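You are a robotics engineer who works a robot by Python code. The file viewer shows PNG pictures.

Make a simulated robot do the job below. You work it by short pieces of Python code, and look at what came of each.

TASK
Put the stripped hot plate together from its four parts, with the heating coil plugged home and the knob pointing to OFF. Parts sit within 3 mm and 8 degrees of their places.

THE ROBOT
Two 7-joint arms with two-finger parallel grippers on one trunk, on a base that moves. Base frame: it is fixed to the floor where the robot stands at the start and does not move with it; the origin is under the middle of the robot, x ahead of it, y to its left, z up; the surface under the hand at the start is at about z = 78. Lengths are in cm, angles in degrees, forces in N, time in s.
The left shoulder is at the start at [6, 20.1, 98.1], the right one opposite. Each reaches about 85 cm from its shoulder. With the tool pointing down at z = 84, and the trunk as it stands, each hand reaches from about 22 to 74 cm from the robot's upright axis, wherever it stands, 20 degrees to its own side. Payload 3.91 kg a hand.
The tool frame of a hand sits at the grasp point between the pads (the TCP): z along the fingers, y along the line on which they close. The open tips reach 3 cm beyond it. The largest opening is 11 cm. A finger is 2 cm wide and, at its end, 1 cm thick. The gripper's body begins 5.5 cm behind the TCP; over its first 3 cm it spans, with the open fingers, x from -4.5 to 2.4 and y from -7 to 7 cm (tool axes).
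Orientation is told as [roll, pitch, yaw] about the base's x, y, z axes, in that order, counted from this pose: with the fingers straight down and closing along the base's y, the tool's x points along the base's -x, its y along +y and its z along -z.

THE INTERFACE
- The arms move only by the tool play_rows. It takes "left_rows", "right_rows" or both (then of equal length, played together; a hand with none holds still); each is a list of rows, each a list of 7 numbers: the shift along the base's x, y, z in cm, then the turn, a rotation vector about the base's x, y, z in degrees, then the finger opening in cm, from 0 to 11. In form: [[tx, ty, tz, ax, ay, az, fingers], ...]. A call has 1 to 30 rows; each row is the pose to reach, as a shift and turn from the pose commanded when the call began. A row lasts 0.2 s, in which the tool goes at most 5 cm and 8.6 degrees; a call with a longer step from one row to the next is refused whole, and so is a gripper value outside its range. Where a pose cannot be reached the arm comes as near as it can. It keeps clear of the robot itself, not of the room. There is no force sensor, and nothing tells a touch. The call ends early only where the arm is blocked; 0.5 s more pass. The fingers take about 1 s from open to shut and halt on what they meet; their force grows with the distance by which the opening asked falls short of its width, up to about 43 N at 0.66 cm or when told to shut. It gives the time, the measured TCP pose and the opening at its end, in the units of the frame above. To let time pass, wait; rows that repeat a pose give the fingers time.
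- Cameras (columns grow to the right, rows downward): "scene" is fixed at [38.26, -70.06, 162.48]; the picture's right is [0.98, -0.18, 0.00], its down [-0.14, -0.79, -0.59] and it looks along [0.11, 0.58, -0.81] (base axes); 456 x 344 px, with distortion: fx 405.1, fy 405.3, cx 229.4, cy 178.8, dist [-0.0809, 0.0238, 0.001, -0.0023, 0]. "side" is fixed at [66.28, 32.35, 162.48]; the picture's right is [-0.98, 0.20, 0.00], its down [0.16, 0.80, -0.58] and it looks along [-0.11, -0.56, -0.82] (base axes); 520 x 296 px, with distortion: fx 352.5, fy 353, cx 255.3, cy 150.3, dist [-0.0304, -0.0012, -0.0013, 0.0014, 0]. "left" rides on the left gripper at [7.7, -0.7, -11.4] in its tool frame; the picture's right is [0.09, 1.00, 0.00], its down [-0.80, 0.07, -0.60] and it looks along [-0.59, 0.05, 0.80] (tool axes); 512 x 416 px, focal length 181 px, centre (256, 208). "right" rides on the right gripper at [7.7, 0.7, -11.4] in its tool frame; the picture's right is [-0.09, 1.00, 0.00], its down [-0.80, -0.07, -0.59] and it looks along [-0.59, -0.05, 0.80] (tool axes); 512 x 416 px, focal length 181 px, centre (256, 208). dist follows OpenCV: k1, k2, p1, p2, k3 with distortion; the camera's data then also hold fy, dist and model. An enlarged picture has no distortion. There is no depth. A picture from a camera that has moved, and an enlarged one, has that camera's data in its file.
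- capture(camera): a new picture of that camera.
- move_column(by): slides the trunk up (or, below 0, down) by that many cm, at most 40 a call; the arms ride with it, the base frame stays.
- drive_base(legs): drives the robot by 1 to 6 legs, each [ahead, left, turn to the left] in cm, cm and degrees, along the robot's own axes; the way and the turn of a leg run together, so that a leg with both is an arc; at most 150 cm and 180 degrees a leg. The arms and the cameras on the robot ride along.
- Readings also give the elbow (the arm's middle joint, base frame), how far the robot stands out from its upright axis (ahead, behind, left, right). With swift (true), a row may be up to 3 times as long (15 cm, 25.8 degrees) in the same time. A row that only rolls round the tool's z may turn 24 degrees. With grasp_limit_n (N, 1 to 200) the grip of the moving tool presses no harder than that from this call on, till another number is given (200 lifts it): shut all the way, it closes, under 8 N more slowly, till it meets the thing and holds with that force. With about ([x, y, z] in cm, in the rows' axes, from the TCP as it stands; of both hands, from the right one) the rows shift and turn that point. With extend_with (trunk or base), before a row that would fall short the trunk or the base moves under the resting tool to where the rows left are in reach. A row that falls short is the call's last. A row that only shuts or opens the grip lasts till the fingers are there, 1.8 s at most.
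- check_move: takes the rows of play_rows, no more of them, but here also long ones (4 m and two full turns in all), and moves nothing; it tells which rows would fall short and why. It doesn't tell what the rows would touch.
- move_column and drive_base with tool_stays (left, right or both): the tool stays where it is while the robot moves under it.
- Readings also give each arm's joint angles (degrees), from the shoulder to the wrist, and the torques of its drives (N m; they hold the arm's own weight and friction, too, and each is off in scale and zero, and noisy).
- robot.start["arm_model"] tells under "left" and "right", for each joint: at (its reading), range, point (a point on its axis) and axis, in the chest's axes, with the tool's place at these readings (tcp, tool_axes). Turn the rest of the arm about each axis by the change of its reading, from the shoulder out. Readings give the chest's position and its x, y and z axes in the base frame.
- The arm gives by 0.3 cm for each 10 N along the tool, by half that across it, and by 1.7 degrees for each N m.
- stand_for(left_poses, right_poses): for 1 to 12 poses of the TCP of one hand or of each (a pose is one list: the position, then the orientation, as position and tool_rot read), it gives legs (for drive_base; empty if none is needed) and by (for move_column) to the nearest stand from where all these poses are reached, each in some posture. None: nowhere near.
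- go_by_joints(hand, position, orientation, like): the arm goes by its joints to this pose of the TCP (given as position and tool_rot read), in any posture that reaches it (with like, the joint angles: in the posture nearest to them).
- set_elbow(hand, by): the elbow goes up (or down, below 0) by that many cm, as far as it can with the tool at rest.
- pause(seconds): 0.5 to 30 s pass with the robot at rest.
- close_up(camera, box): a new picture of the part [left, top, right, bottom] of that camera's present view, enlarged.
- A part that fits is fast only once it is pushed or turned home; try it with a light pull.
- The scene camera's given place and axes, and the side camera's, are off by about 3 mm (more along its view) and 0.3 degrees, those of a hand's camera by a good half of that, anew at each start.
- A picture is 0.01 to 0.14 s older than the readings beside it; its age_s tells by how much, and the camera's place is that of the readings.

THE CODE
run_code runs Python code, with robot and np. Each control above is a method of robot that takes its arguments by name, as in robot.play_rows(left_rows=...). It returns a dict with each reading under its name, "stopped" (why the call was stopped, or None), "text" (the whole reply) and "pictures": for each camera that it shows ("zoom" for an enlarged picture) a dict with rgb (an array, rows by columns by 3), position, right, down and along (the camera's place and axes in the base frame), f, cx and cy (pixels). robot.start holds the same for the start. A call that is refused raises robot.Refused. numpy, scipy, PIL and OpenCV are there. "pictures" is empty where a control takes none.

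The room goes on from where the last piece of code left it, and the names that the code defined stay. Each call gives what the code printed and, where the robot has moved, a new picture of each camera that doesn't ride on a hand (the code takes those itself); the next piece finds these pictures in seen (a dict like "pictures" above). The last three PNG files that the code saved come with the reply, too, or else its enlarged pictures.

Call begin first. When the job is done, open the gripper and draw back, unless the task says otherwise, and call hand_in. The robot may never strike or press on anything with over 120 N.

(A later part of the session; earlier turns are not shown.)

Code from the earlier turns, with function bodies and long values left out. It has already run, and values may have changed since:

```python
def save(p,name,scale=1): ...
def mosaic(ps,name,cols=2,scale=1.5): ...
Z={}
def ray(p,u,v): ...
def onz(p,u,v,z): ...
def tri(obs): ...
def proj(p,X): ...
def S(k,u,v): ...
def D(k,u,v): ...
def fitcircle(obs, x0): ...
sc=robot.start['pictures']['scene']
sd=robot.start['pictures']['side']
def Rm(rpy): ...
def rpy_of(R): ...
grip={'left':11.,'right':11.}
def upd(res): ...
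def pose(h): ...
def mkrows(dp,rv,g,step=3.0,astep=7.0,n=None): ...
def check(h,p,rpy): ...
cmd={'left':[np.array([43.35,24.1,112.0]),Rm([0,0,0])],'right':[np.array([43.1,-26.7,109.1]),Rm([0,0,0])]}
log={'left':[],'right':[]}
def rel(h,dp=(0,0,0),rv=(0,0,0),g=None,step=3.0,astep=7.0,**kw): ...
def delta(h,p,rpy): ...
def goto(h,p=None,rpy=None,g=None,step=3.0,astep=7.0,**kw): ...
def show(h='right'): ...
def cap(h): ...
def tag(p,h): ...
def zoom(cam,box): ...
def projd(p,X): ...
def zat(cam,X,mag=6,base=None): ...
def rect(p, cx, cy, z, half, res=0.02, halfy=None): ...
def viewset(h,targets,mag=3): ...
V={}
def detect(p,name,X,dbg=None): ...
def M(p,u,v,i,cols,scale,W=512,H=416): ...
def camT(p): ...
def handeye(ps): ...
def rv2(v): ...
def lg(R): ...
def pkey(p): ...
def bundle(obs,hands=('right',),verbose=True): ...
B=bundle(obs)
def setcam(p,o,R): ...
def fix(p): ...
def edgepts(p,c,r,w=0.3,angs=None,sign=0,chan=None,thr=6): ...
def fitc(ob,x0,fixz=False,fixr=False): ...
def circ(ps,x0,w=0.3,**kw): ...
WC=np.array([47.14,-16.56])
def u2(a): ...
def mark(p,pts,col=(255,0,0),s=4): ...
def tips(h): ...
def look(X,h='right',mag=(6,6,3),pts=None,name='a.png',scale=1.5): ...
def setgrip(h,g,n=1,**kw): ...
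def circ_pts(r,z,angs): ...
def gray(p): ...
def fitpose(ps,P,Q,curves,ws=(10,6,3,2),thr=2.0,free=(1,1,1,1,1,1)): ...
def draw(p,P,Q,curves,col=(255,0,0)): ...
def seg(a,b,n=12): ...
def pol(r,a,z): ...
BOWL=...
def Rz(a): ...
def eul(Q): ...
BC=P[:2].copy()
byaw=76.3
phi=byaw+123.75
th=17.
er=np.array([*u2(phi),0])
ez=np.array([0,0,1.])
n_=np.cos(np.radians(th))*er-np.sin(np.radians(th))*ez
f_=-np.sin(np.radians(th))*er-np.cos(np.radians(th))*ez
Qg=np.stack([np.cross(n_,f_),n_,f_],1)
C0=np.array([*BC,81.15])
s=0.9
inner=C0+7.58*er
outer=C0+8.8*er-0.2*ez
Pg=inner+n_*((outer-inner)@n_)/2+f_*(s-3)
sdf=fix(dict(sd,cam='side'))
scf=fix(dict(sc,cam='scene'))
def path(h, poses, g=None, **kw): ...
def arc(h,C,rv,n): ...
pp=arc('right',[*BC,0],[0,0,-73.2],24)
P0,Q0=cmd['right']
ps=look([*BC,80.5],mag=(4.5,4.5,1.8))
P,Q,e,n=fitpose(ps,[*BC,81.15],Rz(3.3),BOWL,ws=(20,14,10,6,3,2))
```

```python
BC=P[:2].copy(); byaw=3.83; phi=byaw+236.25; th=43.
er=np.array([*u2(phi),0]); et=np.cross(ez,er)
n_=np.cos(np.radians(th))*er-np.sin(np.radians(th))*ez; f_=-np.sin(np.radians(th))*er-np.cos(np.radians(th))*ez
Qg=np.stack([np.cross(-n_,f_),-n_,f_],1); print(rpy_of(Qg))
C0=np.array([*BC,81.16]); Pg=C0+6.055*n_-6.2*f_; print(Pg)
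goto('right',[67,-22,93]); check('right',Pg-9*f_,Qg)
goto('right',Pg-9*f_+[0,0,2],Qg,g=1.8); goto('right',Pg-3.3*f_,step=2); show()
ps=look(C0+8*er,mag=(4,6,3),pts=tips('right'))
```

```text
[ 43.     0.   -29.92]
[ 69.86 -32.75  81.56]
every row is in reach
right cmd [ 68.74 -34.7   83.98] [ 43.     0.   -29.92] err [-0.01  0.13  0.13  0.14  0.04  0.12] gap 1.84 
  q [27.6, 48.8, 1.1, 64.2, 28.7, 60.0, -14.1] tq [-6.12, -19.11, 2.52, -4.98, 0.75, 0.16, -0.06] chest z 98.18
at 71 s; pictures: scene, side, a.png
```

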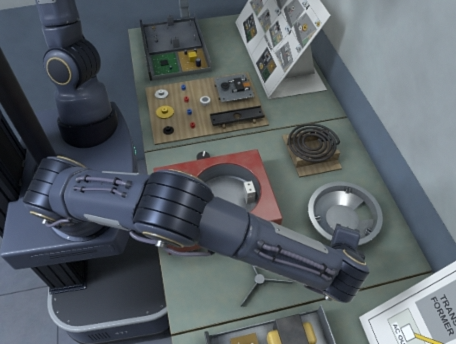

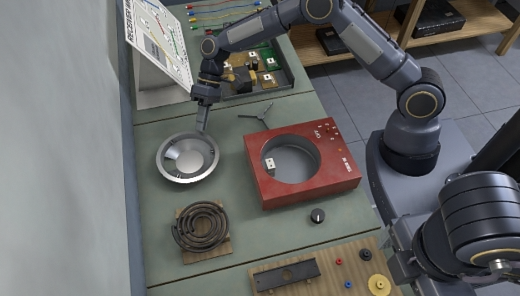

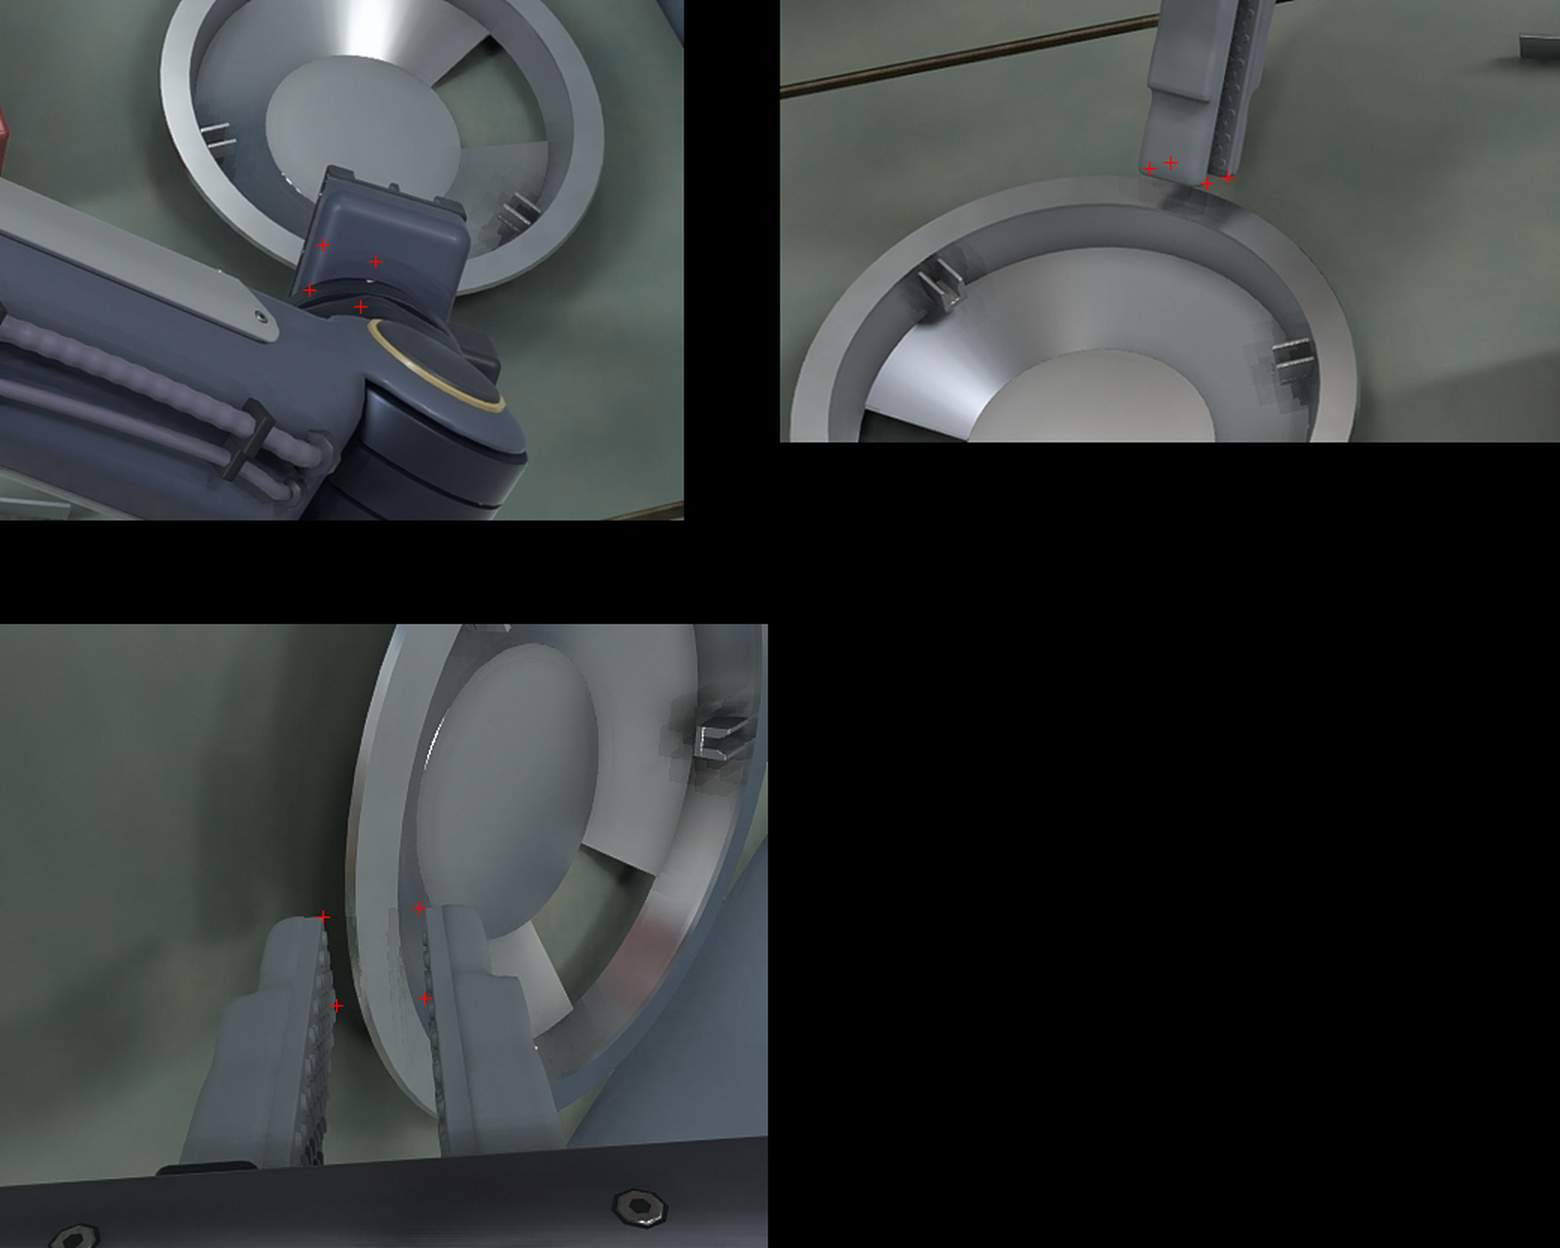

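```python
cmd['right'][0]=cmd['right'][0]+[0,0.05,0.1]
goto('right',Pg-3.3*f_); goto('right',Pg,step=0.7); show()
setgrip('right',0,2); show()
rel('right',[0,0,2.0],step=0.5); show()
ps=look([*BC,82],mag=(4.5,4.5,1.8))
P,Q,e,n=fitpose(ps,[*BC,82.8],Rz(byaw),BOWL,ws=(20,14,10,6,3,2)); print(P,eul(Q),e,n)
mosaic([draw(p,P,Q,BOWL) for p in ps],'a.png',scale=1.3)
```

```text
right cmd [ 69.86 -32.75  81.56] [ 43.     0.   -29.92] err [0.12 0.12 0.01 0.14 0.04 0.12] gap 1.84 
  q [26.5, 52.2, 1.5, 63.9, 29.1, 56.6, -14.3] tq [-6.29, -19.57, 2.58, -5.36, 0.66, 0.11, 0.02] chest z 98.18
right cmd [ 69.86 -32.75  81.56] [ 43.     0.   -29.92] err [0.12 0.12 0.01 0.14 0.04 0.12] gap 0.84 
  q [26.4, 52.2, 1.4, 63.9, 29.0, 56.6, -14.2] tq [-6.18, -20.96, 2.8, -5.52, 0.87, 0.27, 0.0] chest z 98.17
right cmd [ 69.86 -32.75  83.56] [ 43.     0.   -29.92] err [ 0.03  0.09 -0.01  0.1   0.17  0.22] gap 0.84 
  q [25.6, 50.1, 1.2, 64.0, 28.6, 58.1, -12.6] tq [-5.93, -20.44, 3.01, -5.05, 0.9, 0.16, -0.01] chest z 98.17
[ 74.14 -25.32  83.36] [ 1.26 -0.93  4.03] 0.45022486284607705 1084
at 75 s; pictures: scene, side, a.png
```

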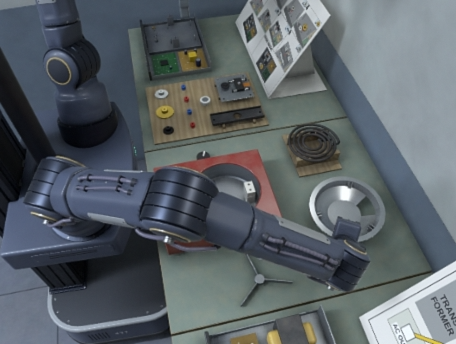

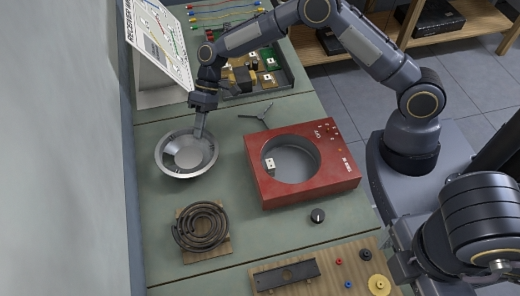

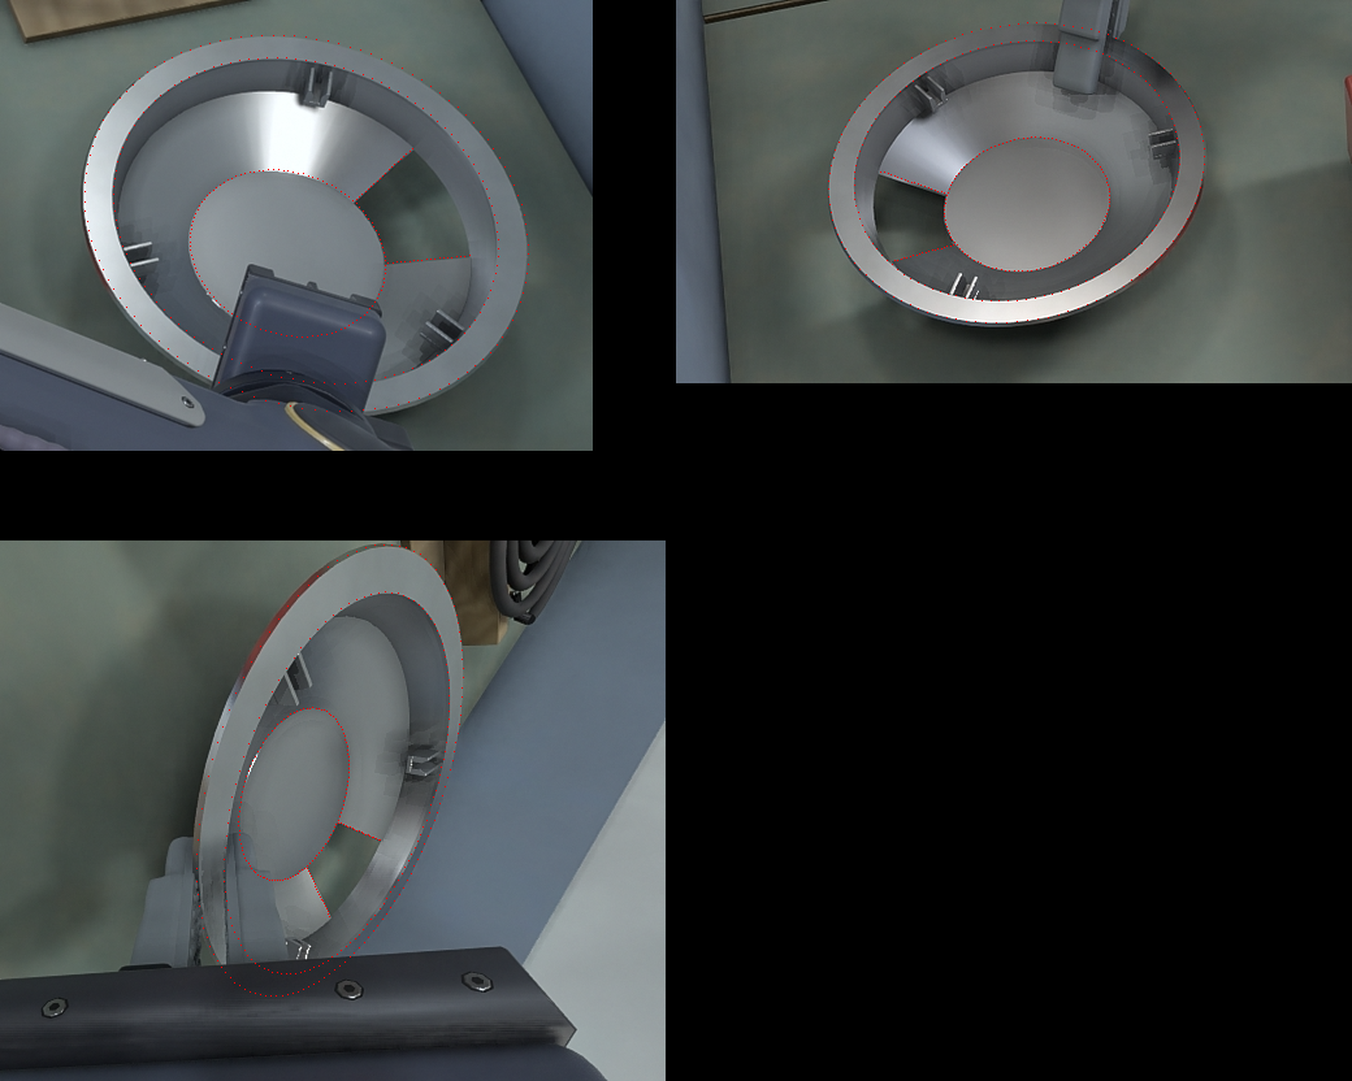

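```python
def inhand(h,P,Q): Pt,Qt=cmd[h]; return Qt.T@(P-Pt),Qt.T@Q
def toolfor(ih,P,Q): Qt=Q@ih[1].T; return P-Qt@ih[0],Qt
ihB=inhand('right',P,Q)
er=np.array([*u2(3.3+236.25),0]); et=np.cross(ez,er); W0=np.array([*WC,84.9])
def bowlpose(beta,dz=0.1,sh=-8.8,yaw=4.3):
    Q=rv2(-beta*et)@Rz(yaw); piv=rv2(-beta*et)@(-8.8*er-0.2*ez)
    return W0+sh*er+dz*ez-piv,Q
for beta in (7,8,9,10):
    Pb,Qb=bowlpose(beta); Pt,Qt=toolfor(ihB,Pb,Qb)
    out=[Pt+Qt@np.array(v)-W0 for v in ([0,-1.42,3],[0,-2.2,1],[0,-7,-5.5])]
    wn=[Rz(-3.3)@(Pb+Qb@v-W0) for v in (pol(4.95,22.5,-2.7),pol(4.95,-22.5,-2.7),pol(4,0,-3.2),pol(7.12,0,-1.75))]
    print(beta,[(round(o@er,2),round(o[2],2)) for o in out],np.round(wn,2).tolist())
rel('right',[0,0,7.5],step=1.5)
Pb,Qb=bowlpose(4,dz=4.3); Pt,Qt=toolfor(ihB,Pb,Qb); print(Pt,rpy_of(Qt),cmd['right'][0])
goto('right',Pt+[0,0,0.5],Qt,step=2); goto('right',Pt); show()
ps=look(Pb-[0,0,1],mag=(4,4,1.8))
P,Q,e,n=fitpose(ps,Pb,Qb,BOWL,ws=(10,6,3,2)); print(Pb,eul(Qb),P,eul(Q),e,n)
mosaic([draw(p,P,Q,BOWL) for p in ps],'a.png',scale=1.3)
```

```text
7 [(np.float64(7.83), np.float64(-0.43)), (np.float64(9.6), np.float64(0.78)), (np.float64(17.23), np.float64(3.42))] [[4.39, 1.75, -1.82], [4.47, -2.02, -1.44], [3.82, -0.19, -2.08], [7.03, -0.0, -0.86]]
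8 [(np.float64(7.83), np.float64(-0.14)), (np.float64(9.59), np.float64(1.1)), (np.float64(17.17), np.float64(3.88))] [[4.37, 1.72, -1.73], [4.45, -2.04, -1.3], [3.8, -0.22, -1.96], [7.02, -0.02, -0.78]]
9 [(np.float64(7.84), np.float64(0.15)), (np.float64(9.57), np.float64(1.42)), (np.float64(17.1), np.float64(4.33))] [[4.35, 1.7, -1.64], [4.44, -2.06, -1.16], [3.78, -0.25, -1.84], [7.02, -0.03, -0.69]]
10 [(np.float64(7.83), np.float64(0.44)), (np.float64(9.54), np.float64(1.74)), (np.float64(17.02), np.float64(4.78))] [[4.34, 1.67, -1.56], [4.43, -2.08, -1.02], [3.77, -0.28, -1.72], [7.01, -0.04, -0.6]]
[ 42.94 -23.92  91.04] [ 37.43   0.13 -29.66] [ 69.86 -32.75  91.06]
right cmd [ 42.94 -23.92  91.04] [ 37.43   0.13 -29.66] err [-0.14  0.05 -0.03  0.31 -0.2  -0.14] gap 0.84 
  q [25.3, 2.8, 0.7, 127.4, 29.5, 42.7, -18.8] tq [-1.79, -8.22, 1.86, -4.24, 0.55, 0.22, -0.03] chest z 98.03
[ 47.16 -16.53  90.01] [-3.29  2.28  4.23] [ 47.21 -16.58  90.1 ] [-2.94  2.03  4.16] 0.3197488012206906 1068
at 80 s; pictures: scene, side, a.png
```

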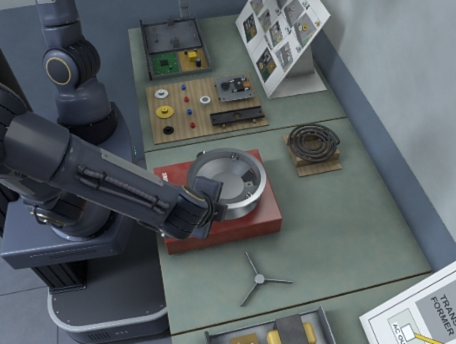

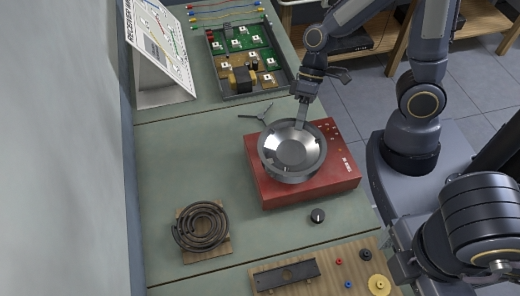

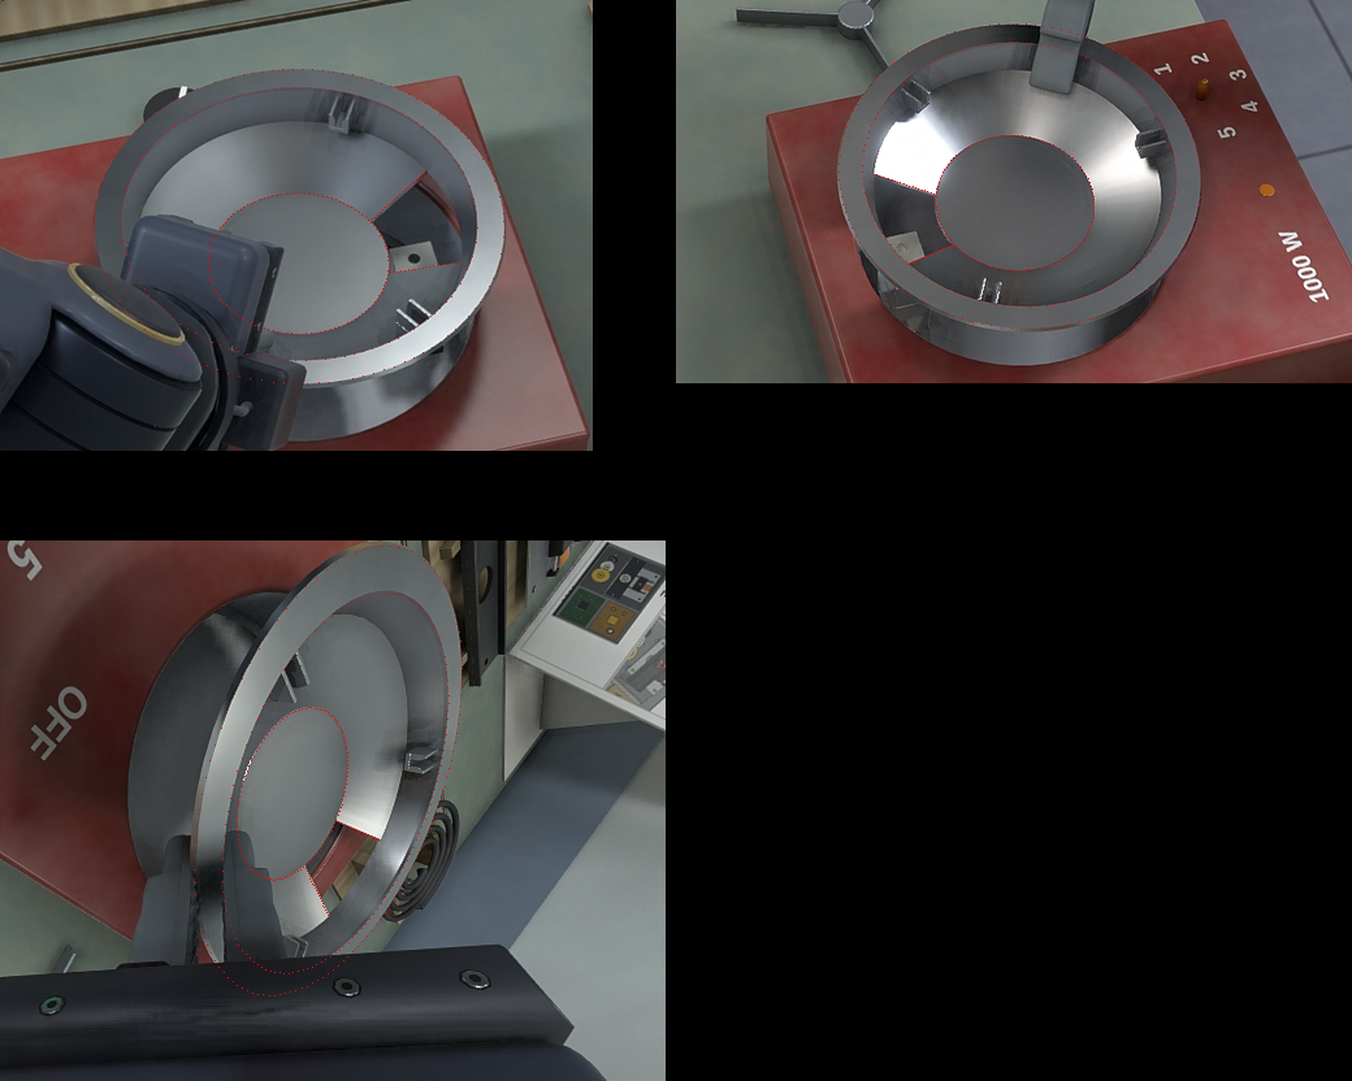

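```python
ihB=inhand('right',P,Q)
Pb,Qb=bowlpose(9,dz=1.6,yaw=4.6); goto('right',*toolfor(ihB,Pb,Qb),step=1,astep=2)
ps=look(Pb-[0,0,1],mag=(4,4,1.8))
P,Q,e,n=fitpose(ps,Pb,Qb,BOWL,ws=(6,3,2)); print(Pb,eul(Qb),P,eul(Q),e,n)
ihB=inhand('right',P,Q)
Pb,Qb=bowlpose(9,dz=0.08,yaw=4.6); goto('right',*toolfor(ihB,Pb,Qb),step=0.4); show()
ps=look(Pb-[0,0,1],mag=(4,4,1.8))
P,Q,e,n=fitpose(ps,Pb,Qb,BOWL,ws=(6,3,2)); print(Pb,eul(Qb),P,eul(Q),e,n)
mosaic(ps+[zat('side',[52.7,-16.2,84],6)],'a.png',scale=1.6)
```

```text
[ 47.21 -16.44  88.07] [-7.39  5.15  4.27] [ 47.18 -16.4   88.07] [-7.54  5.26  4.17] 0.2799845924726626 1017
right cmd [ 43.1  -23.75  88.28] [ 32.2    0.25 -29.21] err [ 0.04  0.03 -0.07 -0.02 -0.05 -0.09] gap 0.84 
  q [23.3, 7.0, 1.5, 127.9, 22.9, 36.4, -12.6] tq [-1.81, -9.17, 2.15, -3.55, 0.56, 0.12, -0.09] chest z 98.03
[ 47.21 -16.44  86.55] [-7.39  5.15  4.27] [ 47.29 -16.44  86.49] [-7.35  5.2   4.2 ] 0.24896898034018833 1035
at 83 s; pictures: scene, side, a.png
```

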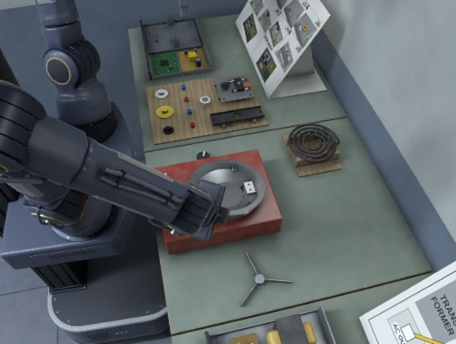

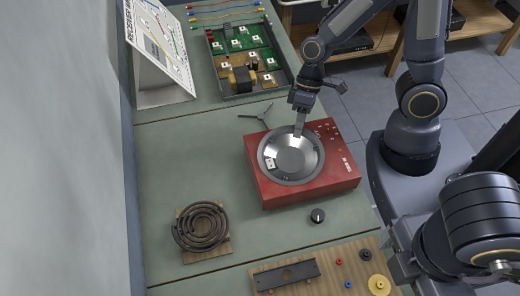

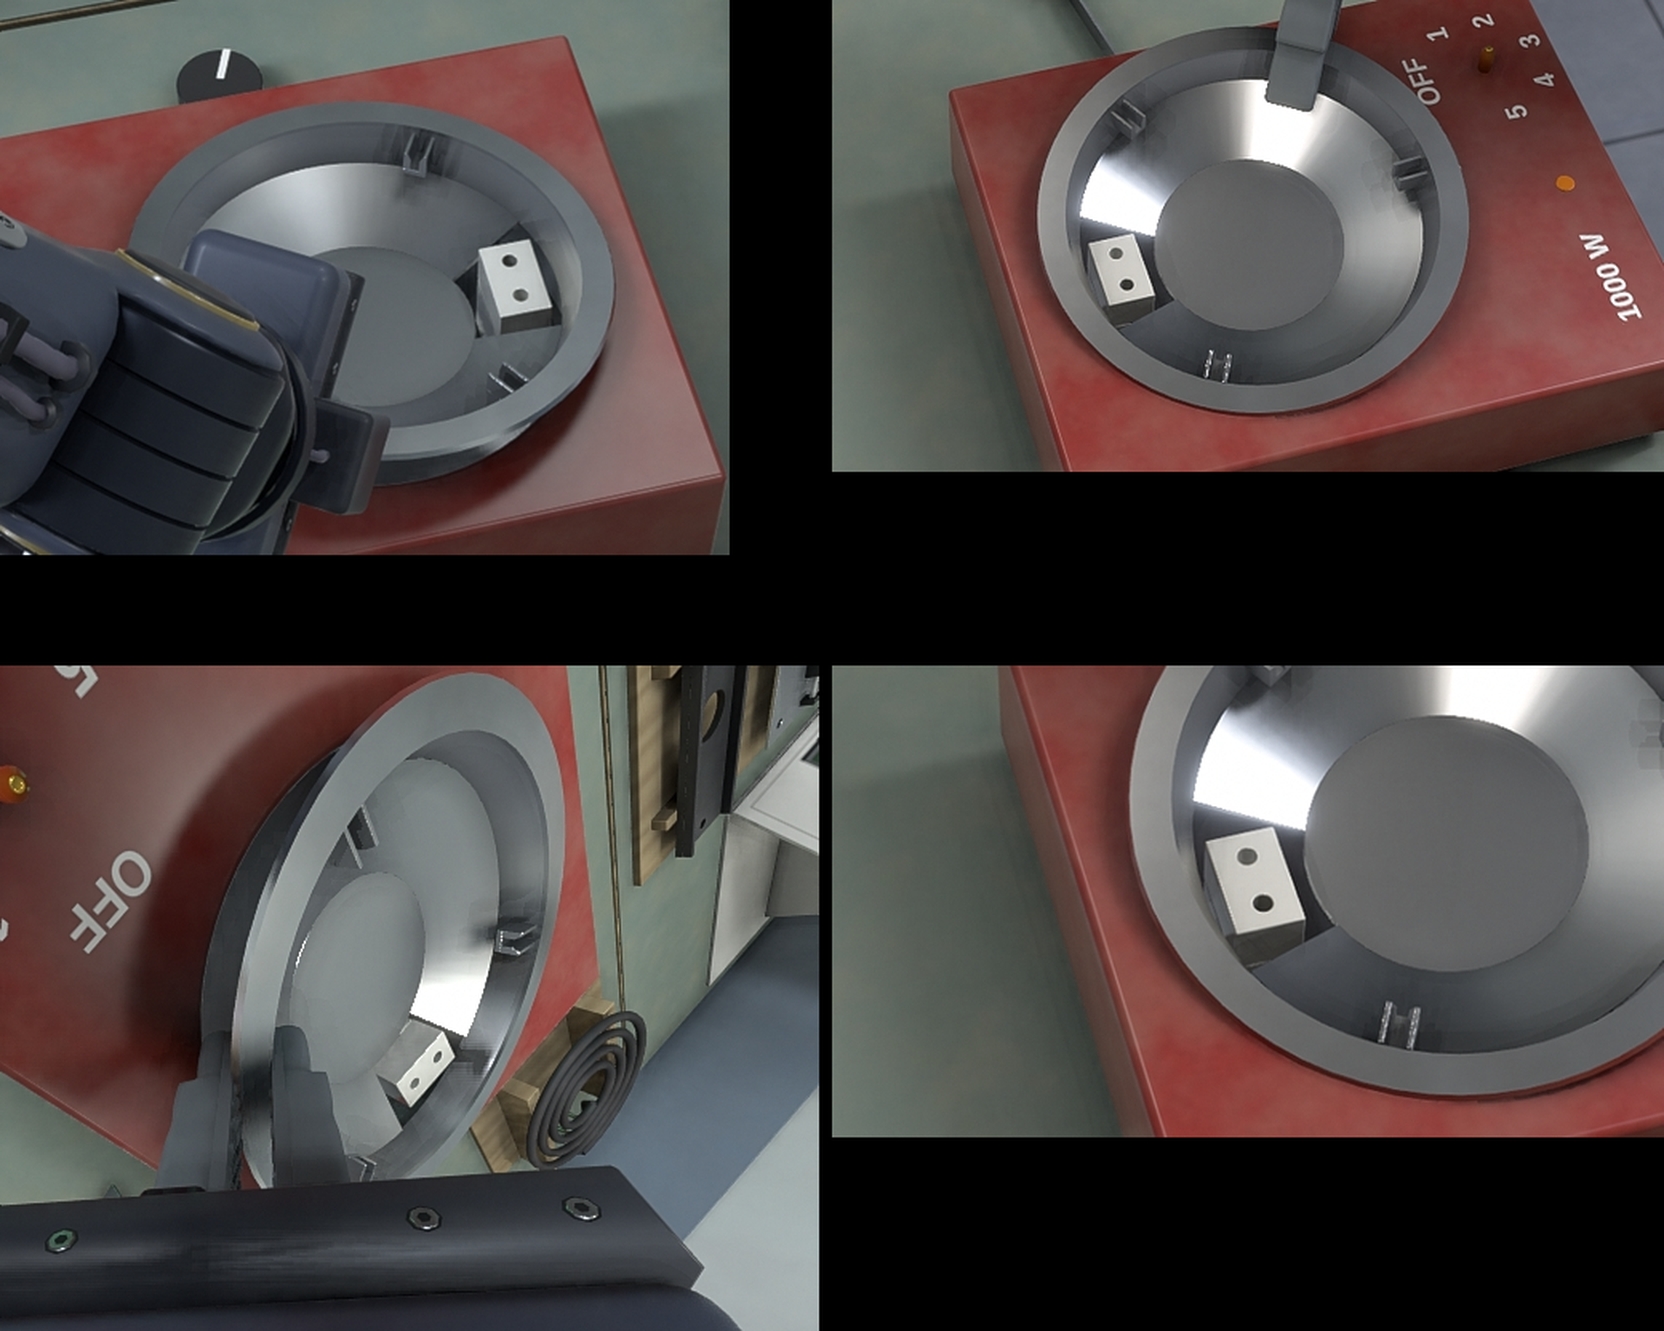

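```python
P0,Q0=cmd['right']
gs=[1.2,1.6,2.0,2.4,2.8,3.2,3.6,4.0,4.4,4.8,5.2,5.6,6.0]
poses=[(P0+ez*(g-0.84)/2*0.533,Q0,g) for g in gs]
path('right',poses+[poses[-1]]*2); show()
ps=look([*WC,84],mag=(4,4,1.8))
P,Q,e,n=fitpose(ps,[*WC,85.1],Rz(3.3),BOWL,ws=(14,10,6,3,2)); print(P,eul(Q),e,n)
mosaic([draw(p,P,Q,BOWL) for p in ps],'a.png',scale=1.5)
```

```text
right cmd [ 43.1  -23.75  89.65] [ 32.2    0.25 -29.21] err [ 0.12  0.1  -0.02  0.56 -0.03  0.31] gap 5.98 
  q [22.7, 4.9, 1.6, 127.0, 21.9, 39.4, -10.6] tq [-0.81, -7.36, 0.49, -3.63, -0.09, -0.02, -0.01] chest z 98.02
[ 47.23 -16.5   85.09] [-0.16  0.07  4.36] 0.40855682526143744 1062
at 86 s; pictures: scene, side, a.png
```

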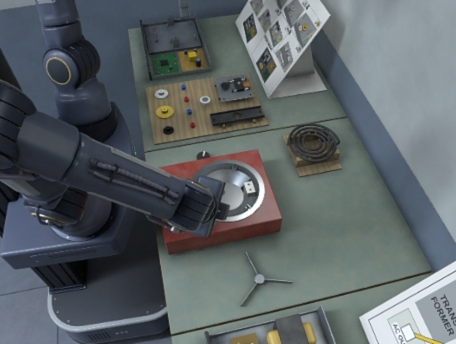

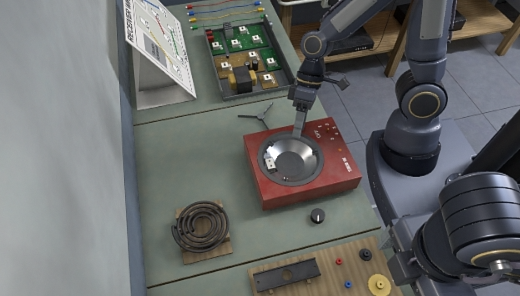

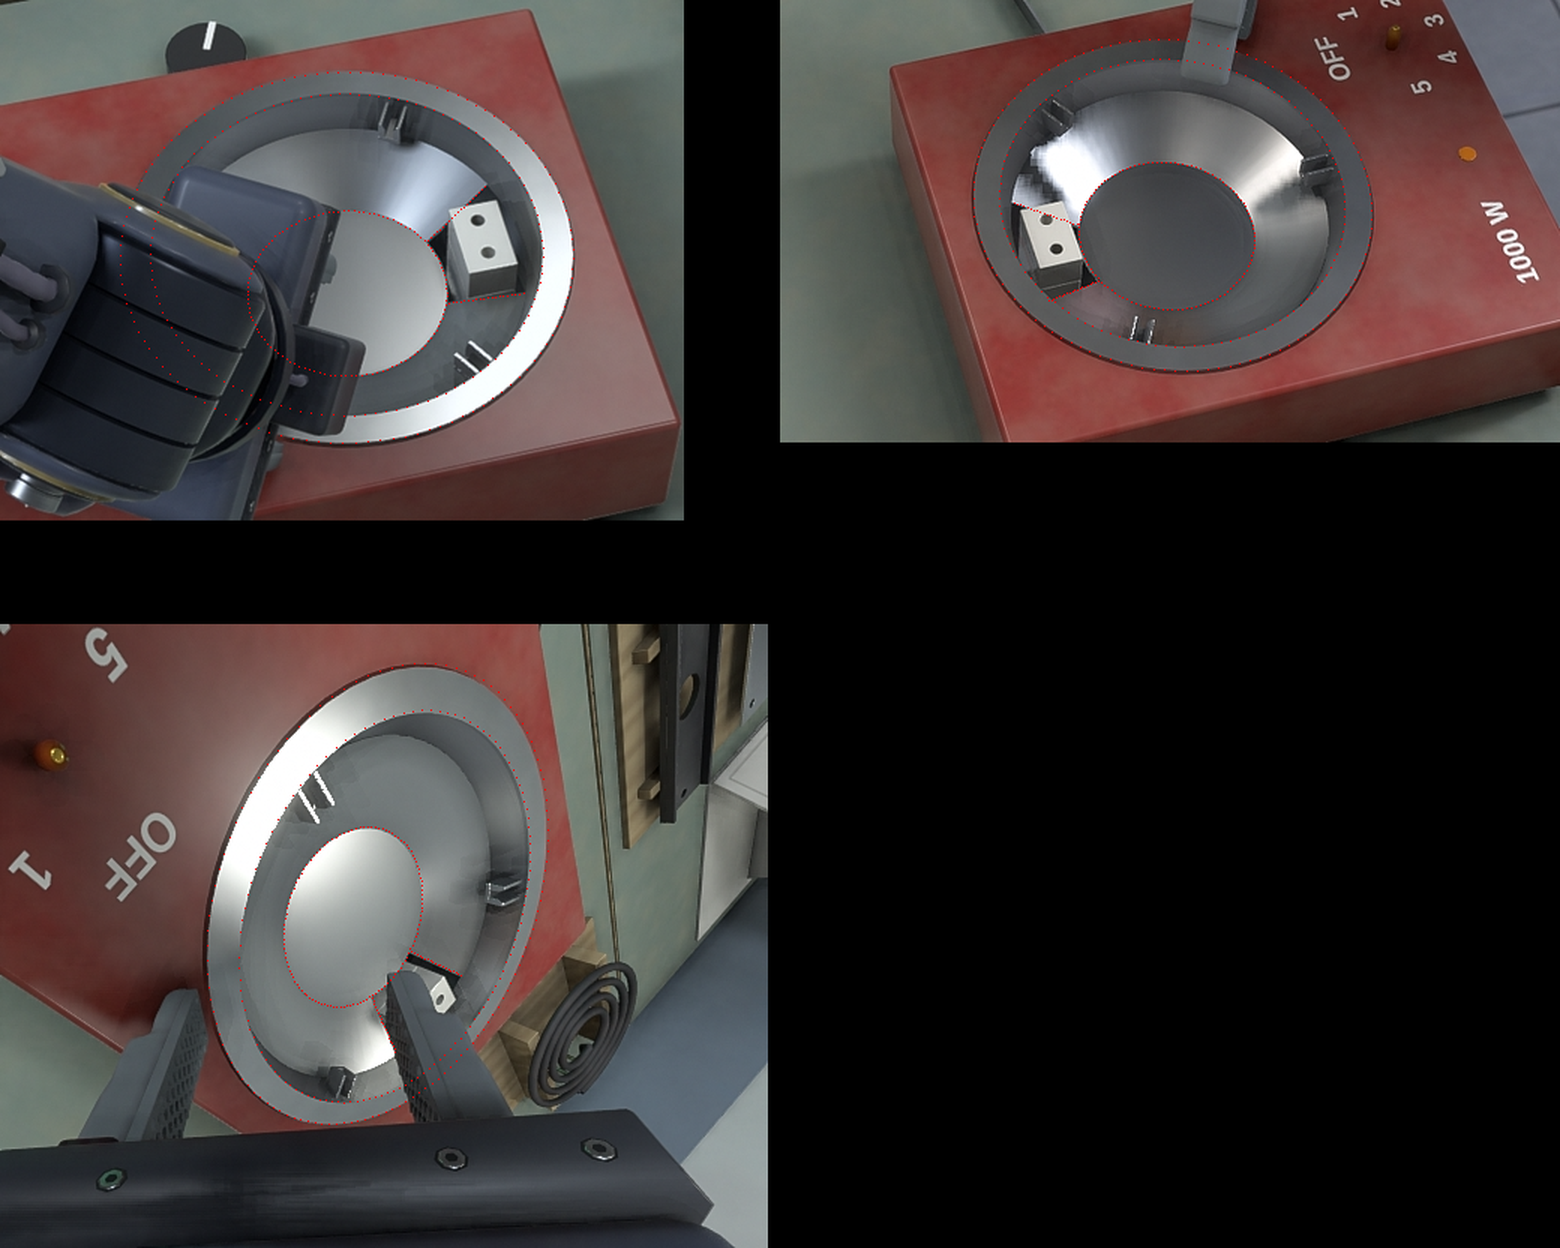

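```python
rel('right',[0,0,4],step=1.5)
goto('right',[49,-17,94],[0,0,0]); show()
c=cap('right'); h1=fix(zat('right',[*WC,85],1.9,c))
sl=[np.array([*(np.array([47.23,-16.5])+6.9*u2(4.36+a)),84.6]) for a in (60,180,300)]
hs=[fix(zat('right',X,6,c)) for X in sl]
goto('right',[56,-37,96],[0,0,0])
fs=[fix(zat('scene',[*WC,84.5],4.6)),fix(zat('side',[*WC,84.5],5))]
f2=[fix(zat('scene',[35,-21,85])),fix(zat('side',[35,-21,85]))]
for nme in ('lamp','1','5'):
    print(nme,B['X'][nme],tri([(p,*detect(p,nme,B['X'][nme])[0]) for p in f2]))
P,Q,e,n=fitpose([h1]+fs,[*WC,85.1],Rz(4.3),BOWL,ws=(6,3,2)); print(P,eul(Q),e,n); PB,QB=P,Q
mosaic(hs+[h1]+fs,'a.png',cols=3,scale=1.2)
```

```text
right cmd [ 49. -17.  94.] [ 0.  0. -0.] err [-0.04 -0.05 -0.12  0.3   0.1  -0.2 ] gap 5.99 
  q [-2.7, 19.0, 13.1, 106.1, -26.2, 63.4, 28.9] tq [-3.23, -11.19, 2.55, -5.24, 0.01, -0.02, -0.05] chest z 98.03
lamp [ 33.62 -16.15  84.96] (array([ 33.62, -16.16,  84.98]), [0.003, 0.003])
1 [ 36.43 -25.01  84.91] (array([ 36.43, -25.  ,  84.91]), [0.0, 0.0])
5 [ 34.42 -20.19  84.92] (array([ 34.43, -20.19,  84.92]), [0.002, 0.002])
[ 47.23 -16.51  85.1 ] [-0.2  -0.15  4.48] 0.4477917843625552 950
at 92 s; pictures: scene, side, a.png
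```

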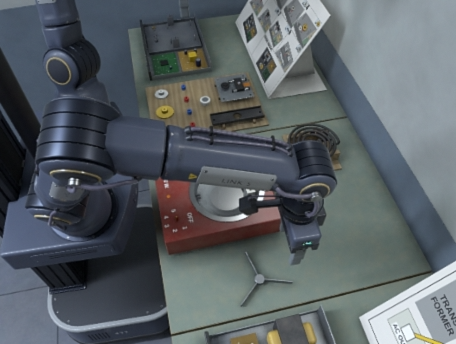

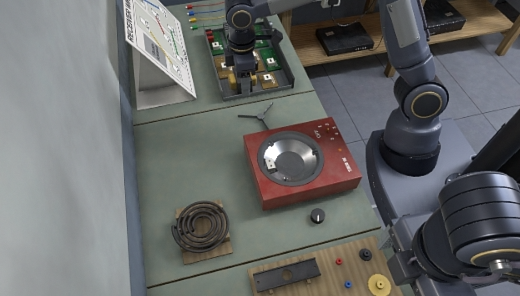

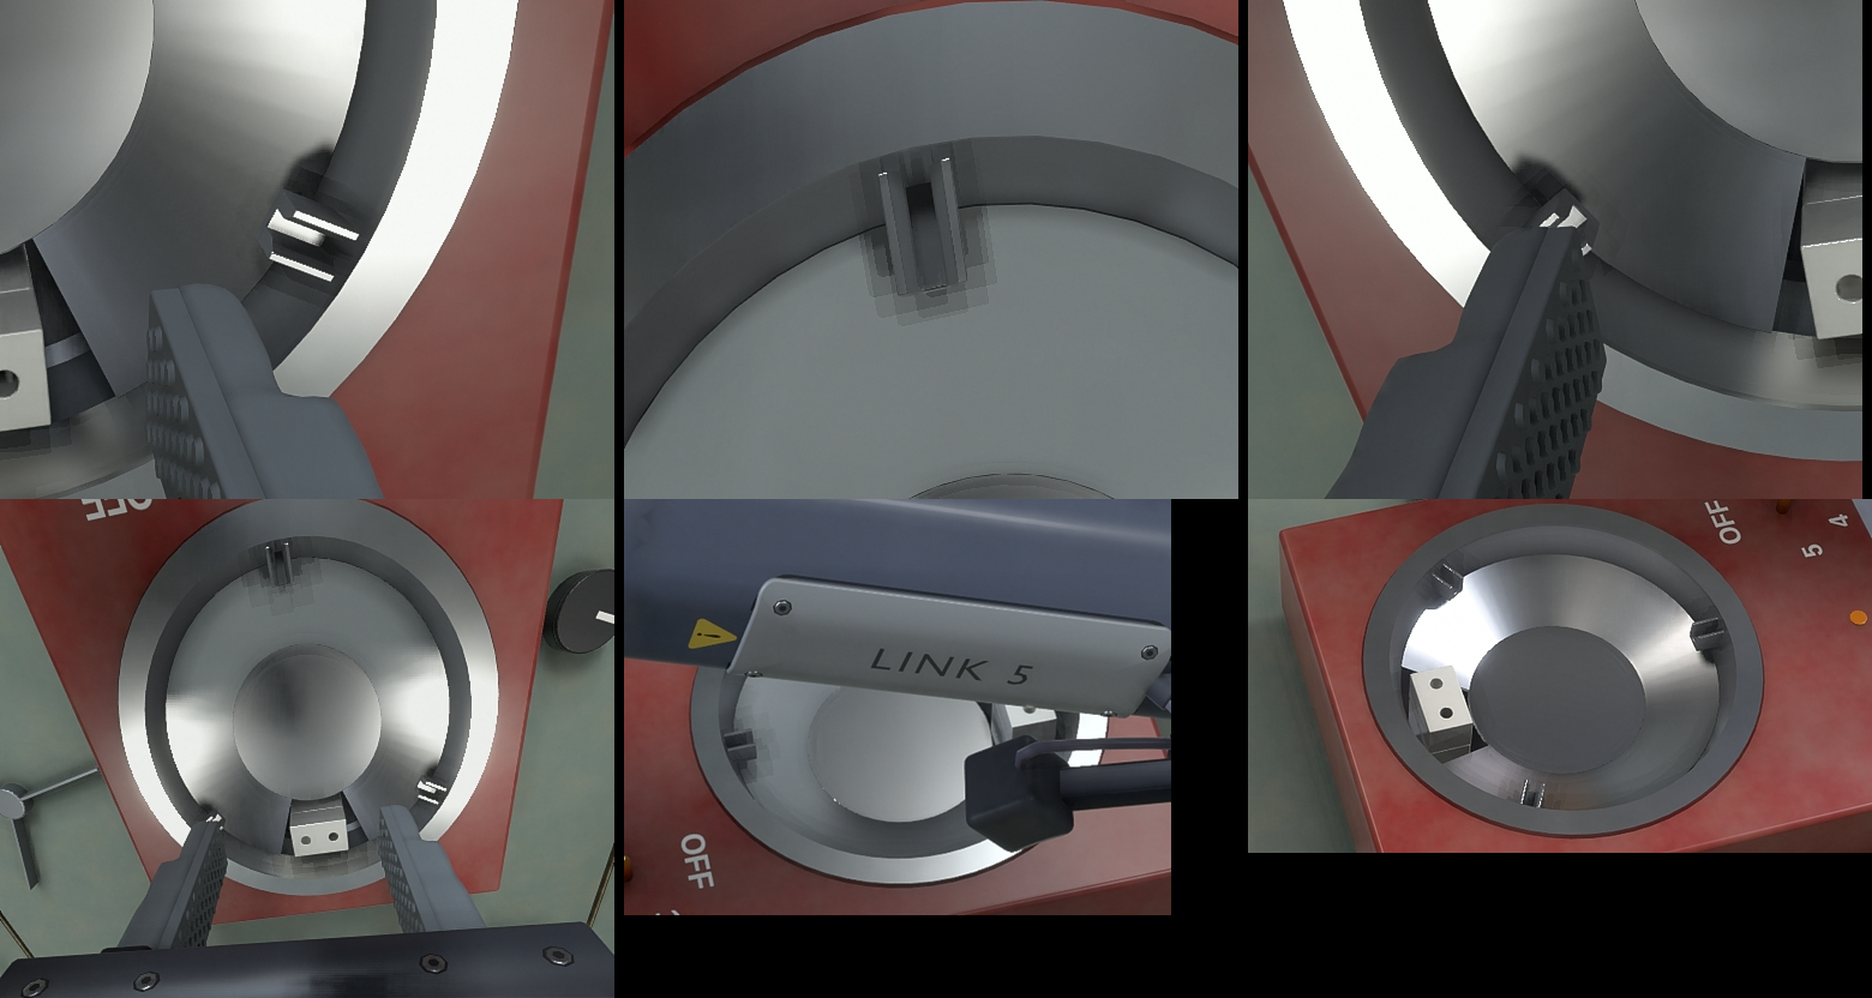

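```python
HUB=np.array([50.84,-37.09]); syaw=224.5
goto('right',[*(HUB+0.65*u2(syaw)),84.5],[0,0,syaw-180],g=3.2); show()
ps=look([*HUB,79],mag=(5,5,2.2))
sp=[fix(V['sp1']),fix(V['sp2']),fix(Z['s_spider'])]
print(circ(sp,[*HUB,79.15,0.95],w=0.2))
def spider(t=0.11,z=0.0,rh=0.95,zh=0.0):
    C=[circ_pts(rh,zh,np.arange(0,360,10.))]
    for a in (0,120,240):
        for s in (-t,t): C.append(seg([1.4,s,z],[6.9,s,z],25)@Rz(a).T)
    return C
SP=spider()
mosaic(ps+[zat('right',[*HUB,79],6)],'a.png',scale=1.5)
mosaic([rect(p,*HUB,79.12,7.6,0.02)[0] for p in sp+[ps[2]]],'b.png',scale=1)
```

```text
right cmd [ 50.38 -37.55  84.5 ] [ 0.   0.  44.5] err [-0.03 -0.03 -0.03  0.14  0.42  0.2 ] gap 3.2 
  q [28.1, 25.1, 9.4, 101.0, -29.6, 51.3, -46.1] tq [-3.4, -14.18, 2.66, -4.36, -0.09, -0.05, -0.04] chest z 98.03
(array([ 50.88, -37.07,  79.06,   1.04]), np.float64(0.02), 265)
at 94 s; pictures: scene, side, a.png, b.png
```

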